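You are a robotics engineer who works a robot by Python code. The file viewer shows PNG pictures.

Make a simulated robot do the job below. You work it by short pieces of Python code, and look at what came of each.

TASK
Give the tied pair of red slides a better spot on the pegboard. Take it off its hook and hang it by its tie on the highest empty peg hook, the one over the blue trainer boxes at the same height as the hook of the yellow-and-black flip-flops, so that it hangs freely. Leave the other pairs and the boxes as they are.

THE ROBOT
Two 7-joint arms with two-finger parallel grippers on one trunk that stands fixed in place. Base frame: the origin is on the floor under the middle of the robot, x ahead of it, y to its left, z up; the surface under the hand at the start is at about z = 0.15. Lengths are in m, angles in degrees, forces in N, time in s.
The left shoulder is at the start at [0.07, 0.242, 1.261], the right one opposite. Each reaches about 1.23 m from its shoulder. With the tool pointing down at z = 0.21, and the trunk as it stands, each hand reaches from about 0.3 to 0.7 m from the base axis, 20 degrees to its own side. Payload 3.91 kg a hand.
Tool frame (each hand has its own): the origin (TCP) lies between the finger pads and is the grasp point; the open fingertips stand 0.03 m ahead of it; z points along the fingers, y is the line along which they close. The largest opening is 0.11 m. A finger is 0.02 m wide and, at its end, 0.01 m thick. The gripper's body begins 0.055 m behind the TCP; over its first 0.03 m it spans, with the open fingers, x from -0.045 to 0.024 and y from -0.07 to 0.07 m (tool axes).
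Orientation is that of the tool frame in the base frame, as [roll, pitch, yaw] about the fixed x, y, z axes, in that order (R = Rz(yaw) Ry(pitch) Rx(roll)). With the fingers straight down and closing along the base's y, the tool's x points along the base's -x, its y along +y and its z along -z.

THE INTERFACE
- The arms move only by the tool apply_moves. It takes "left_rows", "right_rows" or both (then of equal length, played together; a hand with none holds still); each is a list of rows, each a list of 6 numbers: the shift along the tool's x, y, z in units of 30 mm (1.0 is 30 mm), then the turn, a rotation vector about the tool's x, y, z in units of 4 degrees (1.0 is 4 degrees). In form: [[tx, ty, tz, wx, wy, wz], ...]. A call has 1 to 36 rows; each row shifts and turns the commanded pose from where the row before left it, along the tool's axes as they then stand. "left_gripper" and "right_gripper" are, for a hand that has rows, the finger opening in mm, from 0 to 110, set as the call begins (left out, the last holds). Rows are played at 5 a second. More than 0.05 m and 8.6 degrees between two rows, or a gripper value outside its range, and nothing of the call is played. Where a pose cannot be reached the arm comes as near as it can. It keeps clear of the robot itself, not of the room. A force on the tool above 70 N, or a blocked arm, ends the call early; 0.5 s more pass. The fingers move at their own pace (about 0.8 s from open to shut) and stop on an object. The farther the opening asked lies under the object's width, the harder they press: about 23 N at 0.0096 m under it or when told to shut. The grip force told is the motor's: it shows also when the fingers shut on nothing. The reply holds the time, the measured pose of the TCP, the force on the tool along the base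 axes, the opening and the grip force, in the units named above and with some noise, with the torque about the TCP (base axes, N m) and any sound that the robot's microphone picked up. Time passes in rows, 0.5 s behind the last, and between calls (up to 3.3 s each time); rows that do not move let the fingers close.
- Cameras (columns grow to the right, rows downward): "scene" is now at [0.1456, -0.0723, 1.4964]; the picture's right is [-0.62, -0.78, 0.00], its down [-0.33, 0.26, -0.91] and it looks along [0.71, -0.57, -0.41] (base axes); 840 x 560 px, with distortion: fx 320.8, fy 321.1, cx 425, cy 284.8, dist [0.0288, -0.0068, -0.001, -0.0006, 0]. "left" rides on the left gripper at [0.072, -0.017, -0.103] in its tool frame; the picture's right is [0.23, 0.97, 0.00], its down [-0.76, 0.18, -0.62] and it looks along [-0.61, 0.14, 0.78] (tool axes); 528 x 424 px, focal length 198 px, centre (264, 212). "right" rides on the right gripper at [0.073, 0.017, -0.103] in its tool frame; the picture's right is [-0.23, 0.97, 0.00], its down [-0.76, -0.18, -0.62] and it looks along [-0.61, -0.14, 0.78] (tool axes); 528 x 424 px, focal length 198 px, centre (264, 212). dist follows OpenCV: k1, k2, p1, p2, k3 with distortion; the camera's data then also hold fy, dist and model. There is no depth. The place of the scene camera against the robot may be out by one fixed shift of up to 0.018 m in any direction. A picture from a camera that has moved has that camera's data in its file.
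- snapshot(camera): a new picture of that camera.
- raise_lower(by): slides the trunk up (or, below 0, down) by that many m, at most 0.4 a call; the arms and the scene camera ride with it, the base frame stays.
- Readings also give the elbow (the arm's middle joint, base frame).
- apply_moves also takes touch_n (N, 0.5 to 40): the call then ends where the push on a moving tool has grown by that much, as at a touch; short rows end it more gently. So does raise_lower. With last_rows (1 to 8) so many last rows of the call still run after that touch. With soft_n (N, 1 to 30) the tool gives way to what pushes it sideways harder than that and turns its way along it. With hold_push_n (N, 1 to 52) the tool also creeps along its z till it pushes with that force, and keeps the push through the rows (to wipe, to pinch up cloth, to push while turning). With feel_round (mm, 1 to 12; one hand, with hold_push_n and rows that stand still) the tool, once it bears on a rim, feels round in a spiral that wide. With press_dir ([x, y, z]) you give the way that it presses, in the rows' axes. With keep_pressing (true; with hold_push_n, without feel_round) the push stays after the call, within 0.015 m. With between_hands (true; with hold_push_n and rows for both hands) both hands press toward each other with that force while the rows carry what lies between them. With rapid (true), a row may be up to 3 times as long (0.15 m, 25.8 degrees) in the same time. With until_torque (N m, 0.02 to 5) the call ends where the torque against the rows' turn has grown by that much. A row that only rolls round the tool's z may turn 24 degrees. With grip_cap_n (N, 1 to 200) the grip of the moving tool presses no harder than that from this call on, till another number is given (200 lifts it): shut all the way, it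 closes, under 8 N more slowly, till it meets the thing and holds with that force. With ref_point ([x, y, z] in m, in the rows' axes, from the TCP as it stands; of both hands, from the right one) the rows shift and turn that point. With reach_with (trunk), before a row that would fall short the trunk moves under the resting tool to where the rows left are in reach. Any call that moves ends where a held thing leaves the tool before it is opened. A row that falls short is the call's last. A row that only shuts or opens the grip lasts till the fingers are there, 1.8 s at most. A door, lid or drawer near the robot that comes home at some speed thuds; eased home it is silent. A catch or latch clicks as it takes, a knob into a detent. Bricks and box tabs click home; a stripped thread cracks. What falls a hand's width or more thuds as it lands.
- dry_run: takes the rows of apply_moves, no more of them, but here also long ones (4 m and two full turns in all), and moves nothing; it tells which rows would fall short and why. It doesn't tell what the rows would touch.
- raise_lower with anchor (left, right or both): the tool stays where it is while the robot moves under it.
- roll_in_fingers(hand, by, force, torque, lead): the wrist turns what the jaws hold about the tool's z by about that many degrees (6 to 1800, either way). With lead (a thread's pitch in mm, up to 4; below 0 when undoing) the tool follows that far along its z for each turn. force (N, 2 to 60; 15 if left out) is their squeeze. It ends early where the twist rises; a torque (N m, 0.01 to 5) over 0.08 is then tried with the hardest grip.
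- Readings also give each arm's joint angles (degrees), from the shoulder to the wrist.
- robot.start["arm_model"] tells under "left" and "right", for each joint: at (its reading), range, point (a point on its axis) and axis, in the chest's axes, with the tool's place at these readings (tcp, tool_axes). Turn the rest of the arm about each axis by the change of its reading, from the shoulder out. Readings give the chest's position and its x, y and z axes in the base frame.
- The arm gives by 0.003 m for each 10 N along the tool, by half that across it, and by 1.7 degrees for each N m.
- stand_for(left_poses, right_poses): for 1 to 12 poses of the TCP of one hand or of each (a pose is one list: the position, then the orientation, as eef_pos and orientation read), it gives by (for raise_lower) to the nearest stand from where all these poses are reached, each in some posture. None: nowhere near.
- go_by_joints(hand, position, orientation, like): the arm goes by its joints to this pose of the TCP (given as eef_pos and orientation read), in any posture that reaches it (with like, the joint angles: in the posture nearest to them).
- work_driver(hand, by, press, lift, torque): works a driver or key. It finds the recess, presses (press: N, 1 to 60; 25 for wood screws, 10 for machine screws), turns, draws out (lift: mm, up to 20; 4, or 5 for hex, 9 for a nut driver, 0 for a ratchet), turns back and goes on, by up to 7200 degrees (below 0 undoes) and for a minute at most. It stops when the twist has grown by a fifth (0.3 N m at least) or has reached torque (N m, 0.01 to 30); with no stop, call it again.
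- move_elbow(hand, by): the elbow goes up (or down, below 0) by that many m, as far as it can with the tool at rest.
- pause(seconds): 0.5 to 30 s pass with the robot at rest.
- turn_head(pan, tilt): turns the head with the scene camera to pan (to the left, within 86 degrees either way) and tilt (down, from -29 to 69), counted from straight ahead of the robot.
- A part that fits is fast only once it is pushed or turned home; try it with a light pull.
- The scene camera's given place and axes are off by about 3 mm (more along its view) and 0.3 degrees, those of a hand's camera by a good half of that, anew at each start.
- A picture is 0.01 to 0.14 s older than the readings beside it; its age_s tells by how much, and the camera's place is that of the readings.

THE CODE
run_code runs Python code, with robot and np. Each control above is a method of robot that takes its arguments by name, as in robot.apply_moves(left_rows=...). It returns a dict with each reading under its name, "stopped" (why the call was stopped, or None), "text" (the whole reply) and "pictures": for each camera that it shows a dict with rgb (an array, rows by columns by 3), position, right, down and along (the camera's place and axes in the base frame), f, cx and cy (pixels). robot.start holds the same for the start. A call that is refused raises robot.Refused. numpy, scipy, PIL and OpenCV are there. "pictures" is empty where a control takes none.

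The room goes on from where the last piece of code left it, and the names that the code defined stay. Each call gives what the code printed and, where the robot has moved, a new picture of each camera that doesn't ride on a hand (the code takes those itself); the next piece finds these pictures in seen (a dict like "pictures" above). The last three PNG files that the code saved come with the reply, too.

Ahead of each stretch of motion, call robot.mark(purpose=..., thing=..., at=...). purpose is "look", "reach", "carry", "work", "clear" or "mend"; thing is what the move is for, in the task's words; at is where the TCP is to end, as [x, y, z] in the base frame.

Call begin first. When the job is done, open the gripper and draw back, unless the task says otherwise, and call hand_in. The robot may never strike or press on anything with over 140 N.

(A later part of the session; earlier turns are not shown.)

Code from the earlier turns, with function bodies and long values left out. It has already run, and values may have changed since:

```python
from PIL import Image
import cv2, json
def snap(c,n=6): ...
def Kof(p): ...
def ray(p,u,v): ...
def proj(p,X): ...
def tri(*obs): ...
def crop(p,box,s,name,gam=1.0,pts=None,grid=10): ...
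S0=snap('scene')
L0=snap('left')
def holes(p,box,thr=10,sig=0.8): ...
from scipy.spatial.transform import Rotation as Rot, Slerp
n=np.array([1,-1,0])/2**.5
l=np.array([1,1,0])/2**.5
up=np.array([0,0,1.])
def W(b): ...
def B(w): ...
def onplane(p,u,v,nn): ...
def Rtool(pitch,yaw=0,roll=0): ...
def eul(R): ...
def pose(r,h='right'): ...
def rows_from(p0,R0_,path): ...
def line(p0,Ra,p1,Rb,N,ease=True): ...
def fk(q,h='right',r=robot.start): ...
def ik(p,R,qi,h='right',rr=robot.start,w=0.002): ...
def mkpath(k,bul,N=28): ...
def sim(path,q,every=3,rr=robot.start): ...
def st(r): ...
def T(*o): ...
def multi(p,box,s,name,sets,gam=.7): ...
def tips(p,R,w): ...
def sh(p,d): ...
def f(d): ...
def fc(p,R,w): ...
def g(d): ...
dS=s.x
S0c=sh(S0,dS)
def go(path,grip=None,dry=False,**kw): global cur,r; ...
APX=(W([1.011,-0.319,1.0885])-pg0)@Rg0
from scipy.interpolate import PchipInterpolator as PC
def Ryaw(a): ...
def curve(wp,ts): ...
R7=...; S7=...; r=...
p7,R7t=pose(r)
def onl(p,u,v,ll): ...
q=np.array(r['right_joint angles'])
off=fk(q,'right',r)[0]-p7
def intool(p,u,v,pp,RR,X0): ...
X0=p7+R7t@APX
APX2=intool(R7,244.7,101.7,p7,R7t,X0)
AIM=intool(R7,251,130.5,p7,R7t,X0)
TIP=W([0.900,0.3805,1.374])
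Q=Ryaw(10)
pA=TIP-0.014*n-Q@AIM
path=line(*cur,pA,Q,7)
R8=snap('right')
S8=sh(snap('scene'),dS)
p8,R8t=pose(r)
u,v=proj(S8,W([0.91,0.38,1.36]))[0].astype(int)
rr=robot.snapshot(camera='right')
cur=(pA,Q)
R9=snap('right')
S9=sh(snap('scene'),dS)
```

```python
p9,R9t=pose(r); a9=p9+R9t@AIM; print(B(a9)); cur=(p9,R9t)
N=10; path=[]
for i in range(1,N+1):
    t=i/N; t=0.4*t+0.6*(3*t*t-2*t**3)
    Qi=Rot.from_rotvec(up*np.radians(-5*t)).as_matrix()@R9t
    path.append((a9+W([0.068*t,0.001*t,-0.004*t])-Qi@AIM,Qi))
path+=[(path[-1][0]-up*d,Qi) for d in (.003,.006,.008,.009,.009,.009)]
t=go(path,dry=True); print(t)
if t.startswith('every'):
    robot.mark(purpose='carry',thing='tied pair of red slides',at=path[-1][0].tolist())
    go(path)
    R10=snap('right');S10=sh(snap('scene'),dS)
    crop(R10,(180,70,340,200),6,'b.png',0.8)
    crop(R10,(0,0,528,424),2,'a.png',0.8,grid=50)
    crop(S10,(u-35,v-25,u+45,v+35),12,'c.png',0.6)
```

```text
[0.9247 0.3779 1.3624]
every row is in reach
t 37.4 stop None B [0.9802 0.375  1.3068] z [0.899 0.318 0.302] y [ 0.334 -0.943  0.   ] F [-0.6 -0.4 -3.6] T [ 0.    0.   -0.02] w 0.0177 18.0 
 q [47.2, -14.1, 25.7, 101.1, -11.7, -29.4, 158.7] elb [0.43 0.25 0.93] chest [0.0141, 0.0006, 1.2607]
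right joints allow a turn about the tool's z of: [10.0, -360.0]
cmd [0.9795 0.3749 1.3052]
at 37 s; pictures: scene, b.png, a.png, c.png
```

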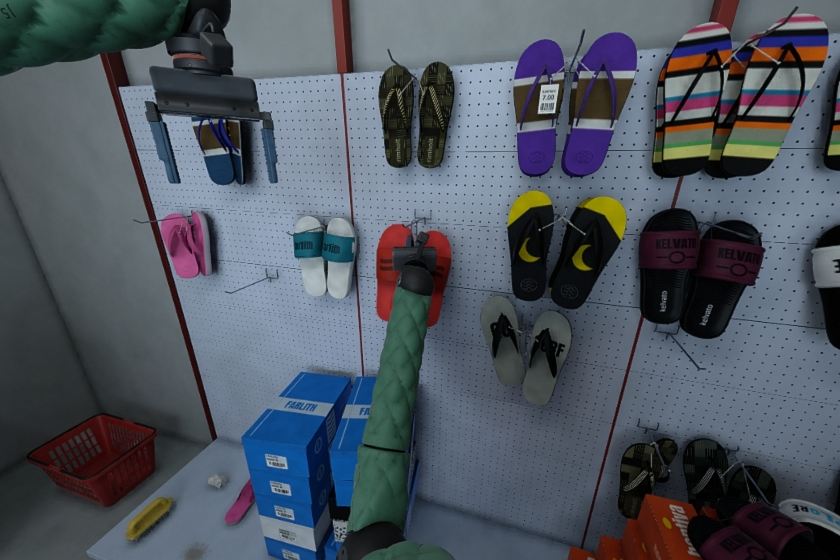

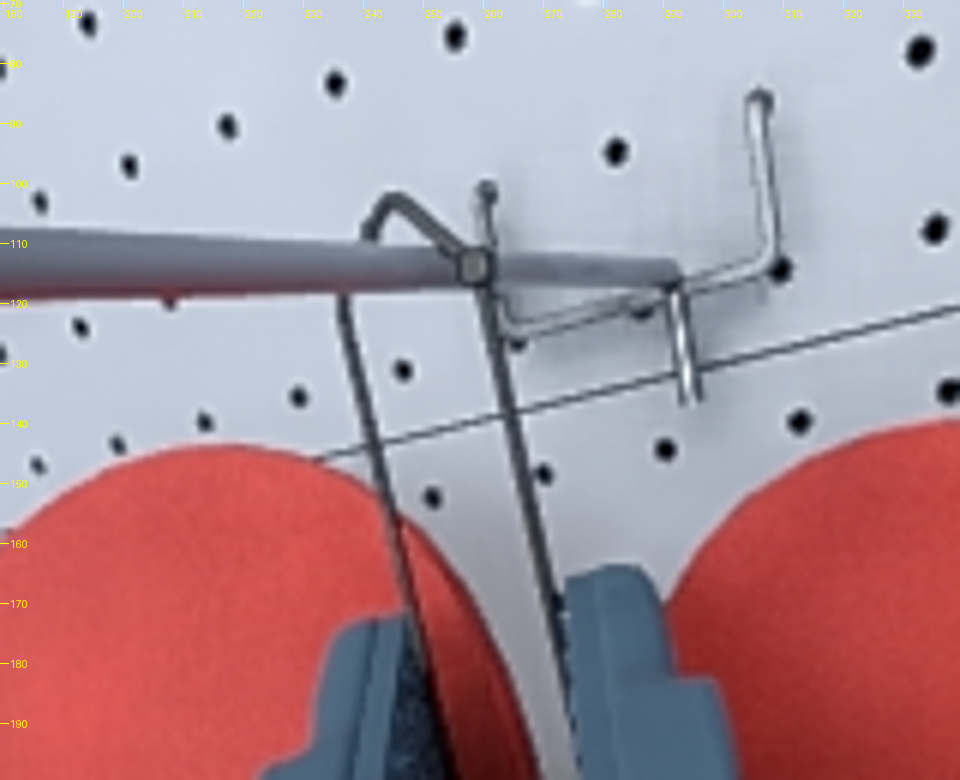

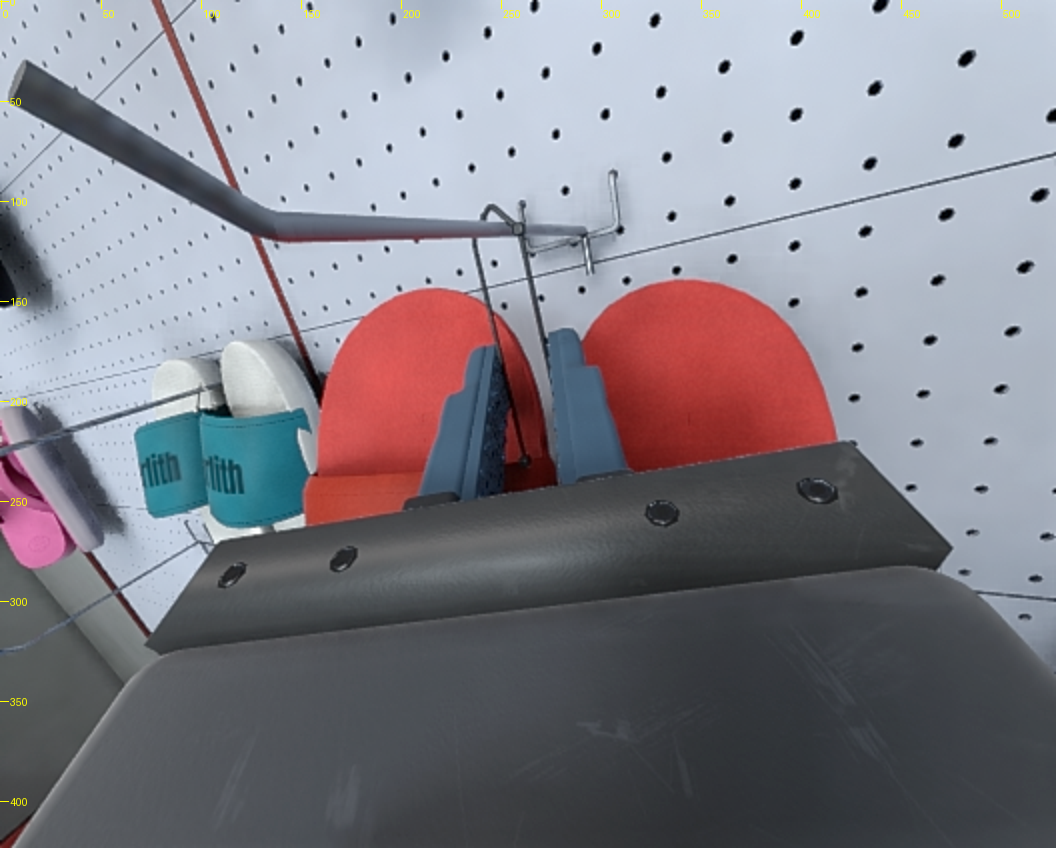

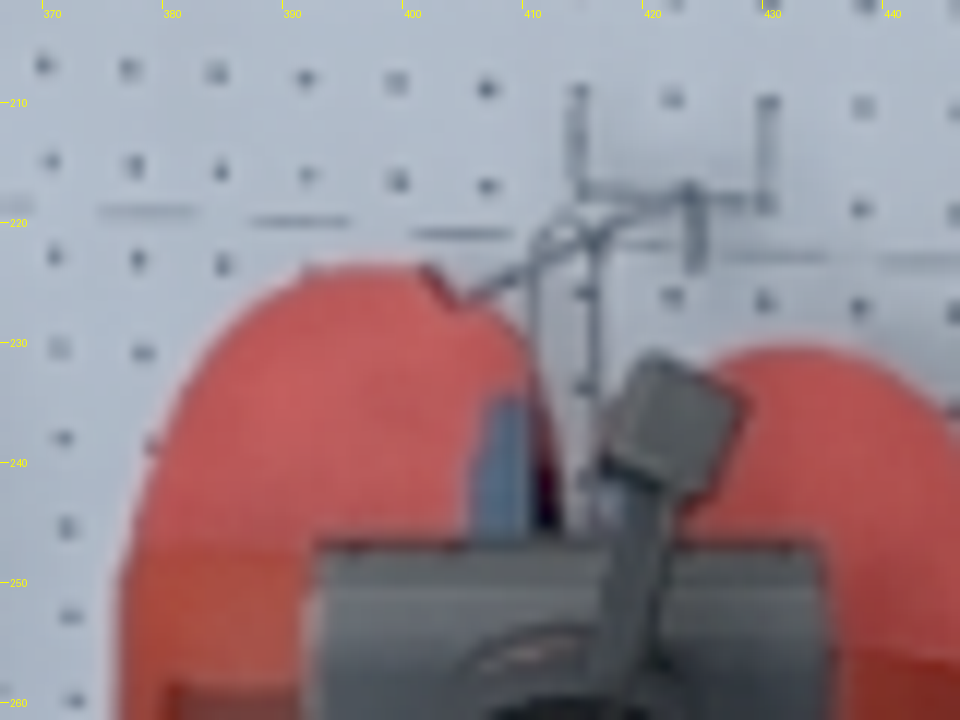

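```python
cur=pose(r); pR,QR=cur[0]-up*0.002,cur[1]
e1=pR-0.07*QR[:,2]; e2=W([0.76,0.20,1.16])
fI=PC([0,5,13],np.array([pR,e1,e2])); back=[(x,Rot.from_rotvec(up*np.radians(max(0,i-4)*1.0)).as_matrix()@QR) for i,x in enumerate(fI(np.arange(1,14)))]
t=go([(pR,QR)]+back,dry=True); print(t)
if t.startswith('every'):
    robot.mark(purpose='carry',thing='tied pair of red slides',at=pR.tolist())
    go([(pR,QR)])
    robot.mark(purpose='clear',thing='tied pair of red slides',at=e2.tolist())
    go([(pR,QR)]*3,grip=44)
    R11=snap('right',3); crop(R11,(0,0,528,424),2,'a.png',0.8,grid=50)
```

```text
every row is in reach
t 37.9 stop None B [0.9805 0.3753 1.3058] z [0.897 0.319 0.306] y [ 0.336 -0.942 -0.001] F [ 0.4 -1.1 -1.5] T [ 0.04  0.02 -0.05] w 0.0177 18.5 
 q [47.1, -14.1, 25.7, 101.1, -11.6, -29.2, 158.7] elb [0.43 0.25 0.92] chest [0.0137, 0.0006, 1.2607]
right joints allow a turn about the tool's z of: [10.0, -360.0]
cmd [0.9802 0.375  1.3048]
t 38.9 stop None B [0.98   0.3749 1.3047] z [0.899 0.316 0.304] y [ 0.332 -0.943 -0.001] F [-0.1  0.2 -0.2] T [0.01 0.04 0.03] w 0.0438 0.0 
 q [47.1, -14.1, 25.7, 101.1, -11.5, -29.2, 158.7] elb [0.43 0.25 0.92] chest [0.0137, 0.0008, 1.2607]
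right joints allow a turn about the tool's z of: [10.0, -360.0]
cmd [0.9802 0.375  1.3048]
at 39 s; pictures: scene, a.png
```

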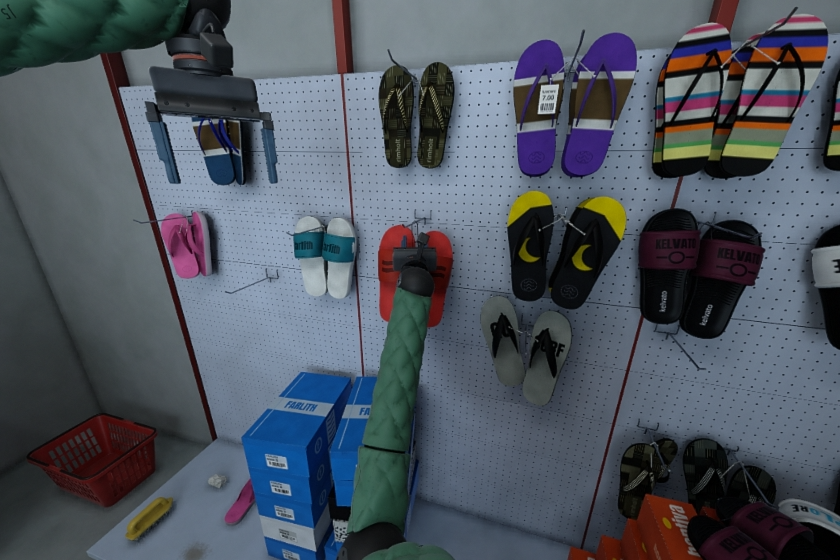

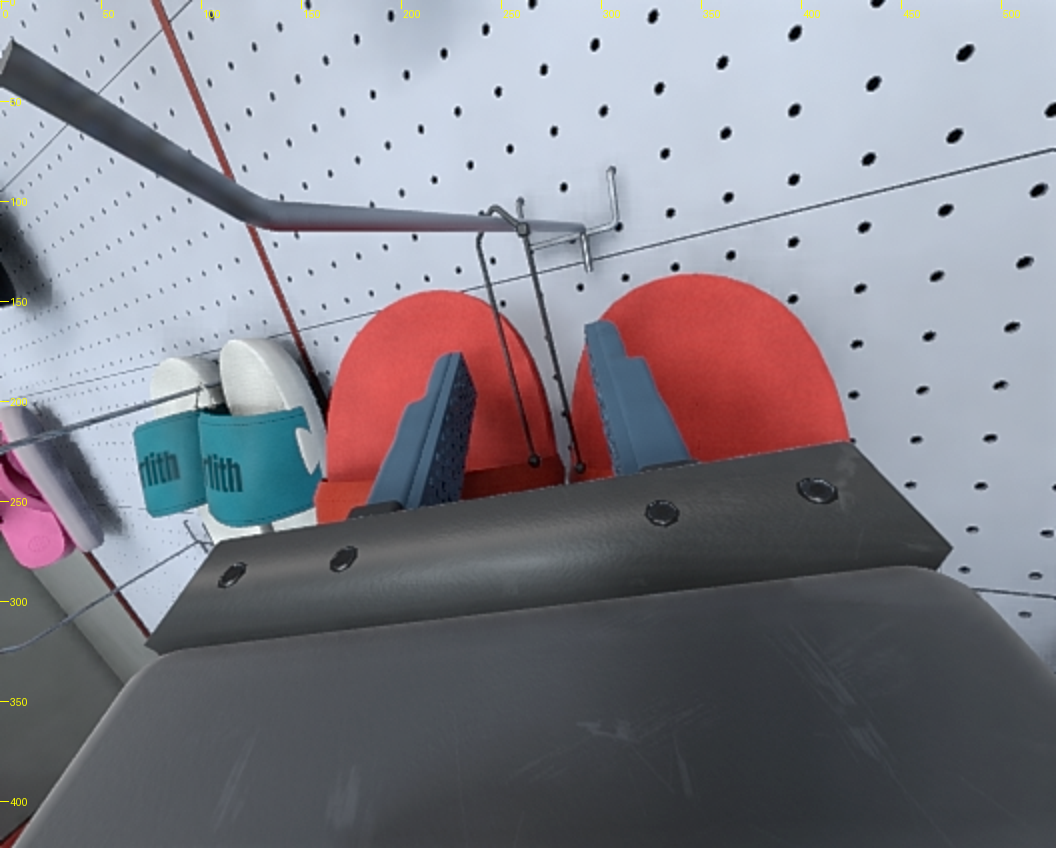

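```python
robot.mark(purpose='clear',thing='tied pair of red slides',at=e2.tolist())
go(back,grip=60)
r=robot.pause(seconds=2); st(r)
R12=snap('right');S12=sh(snap('scene'),dS)
crop(R12,(0,0,528,424),2,'a.png',0.8,grid=50)
crop(S12,(355,195,475,345),7,'b.png',0.7)
# warp the first picture into the present view (rotation + board plane) to compare the other things
uu,vv=np.meshgrid(np.arange(840.),np.arange(560.))
xy=cv2.undistortPoints(np.stack([uu,vv],-1).reshape(-1,1,2),Kof(S12),S12['dist']).reshape(-1,2)
D=xy[:,:1]*S12['right']+xy[:,1:]*S12['down']+S12['along']; o=S12['position']
X=o+D*((1.03-o@n)/np.clip(D@n,0.05,None))[:,None]; m=proj(S0c,X).reshape(560,840,2).astype(np.float32)
w=cv2.remap(S0['rgb'],m[...,0],m[...,1],cv2.INTER_LINEAR)
Image.fromarray(np.vstack([w,S12['rgb']])).save('c.png')
```

```text
t 42.2 stop None B [0.7611 0.2012 1.1597] z [0.848 0.436 0.302] y [ 0.457 -0.89   0.003] F [-0.7  0.7 -0.4] T [-0.04  0.04  0.03] w 0.0598 0.1 
 q [10.4, -8.0, 18.4, 135.4, 4.3, -35.0, 166.0] elb [0.27 0.01 0.74] chest [0.0117, 0.0001, 1.2601]
right joints allow a turn about the tool's z of: [0.0, -360.0]
cmd [0.76 0.2  1.16]
t 44.2 stop None B [0.7616 0.1994 1.1602] z [0.848 0.436 0.302] y [ 0.457 -0.89   0.003] F [ 0.1  0.1 -0.1] T [-0.02  0.02 -0.01] w 0.0598 0.0 
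 q [10.4, -8.0, 18.3, 135.5, 4.2, -35.0, 166.0] elb [0.27 0.01 0.74] chest [0.0115, 0.0, 1.2601]
at 44 s; pictures: scene, a.png, b.png, c.png
```

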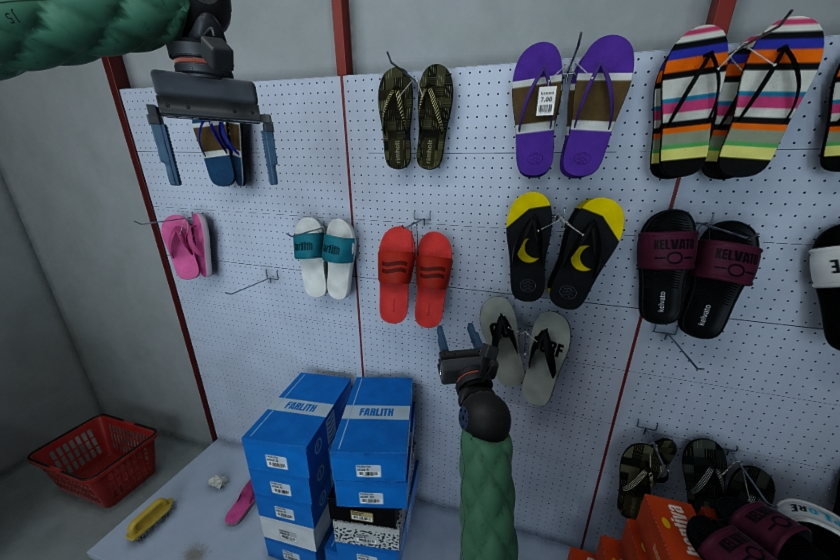

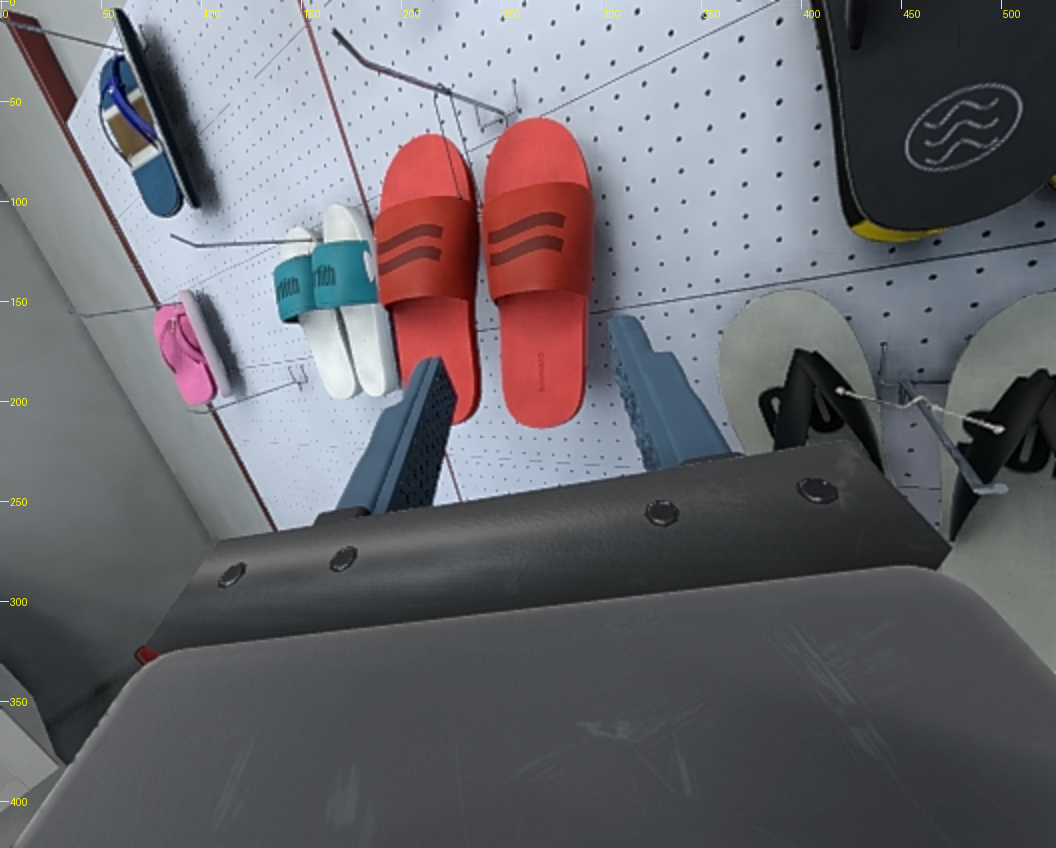

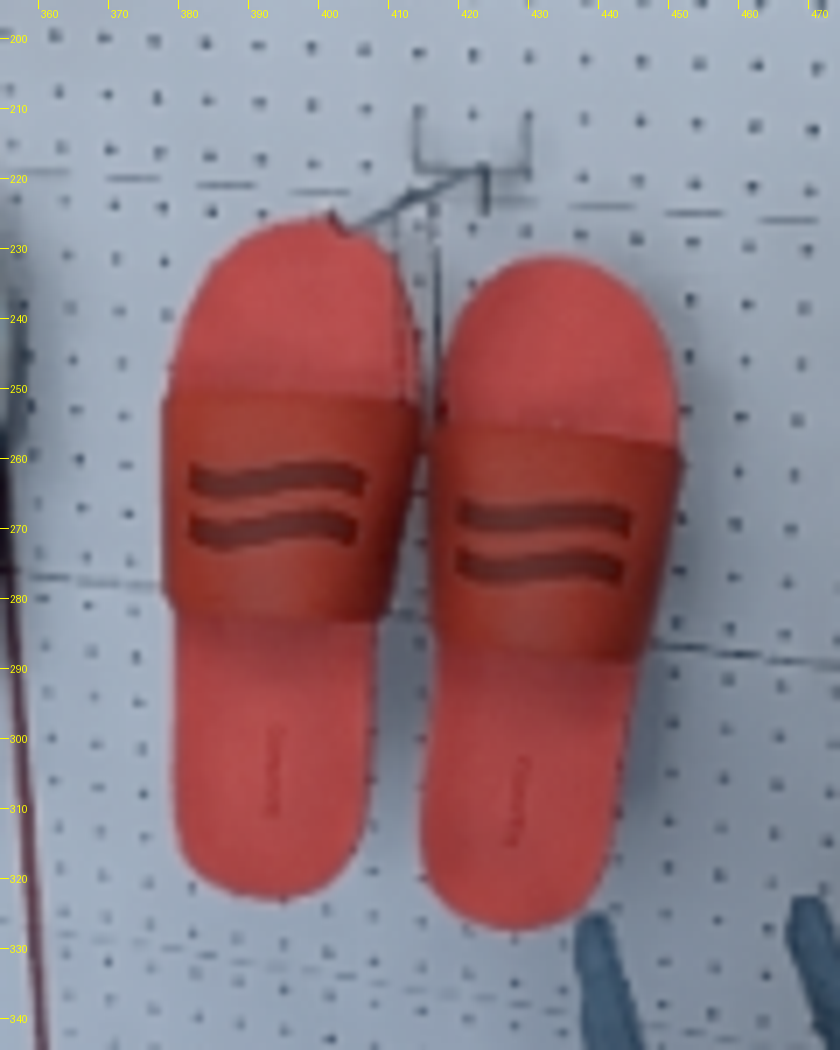

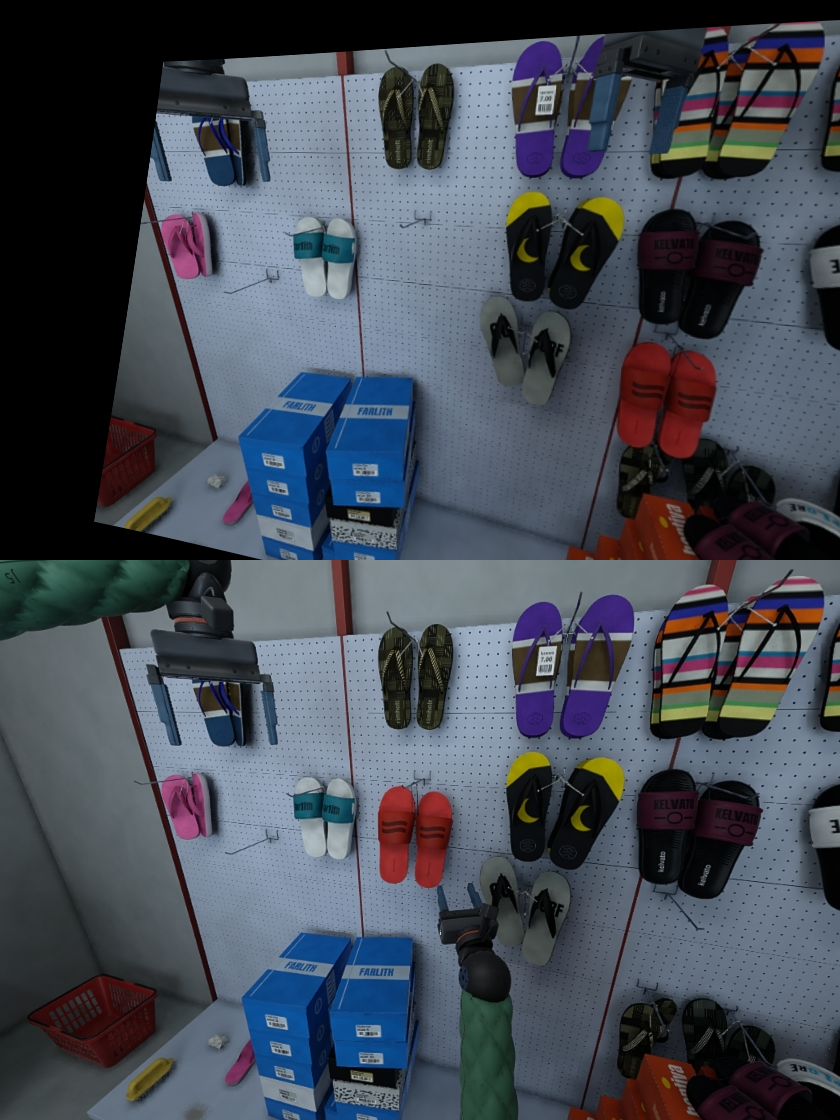

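Request:
hand_in()

```text
Handed in.
```

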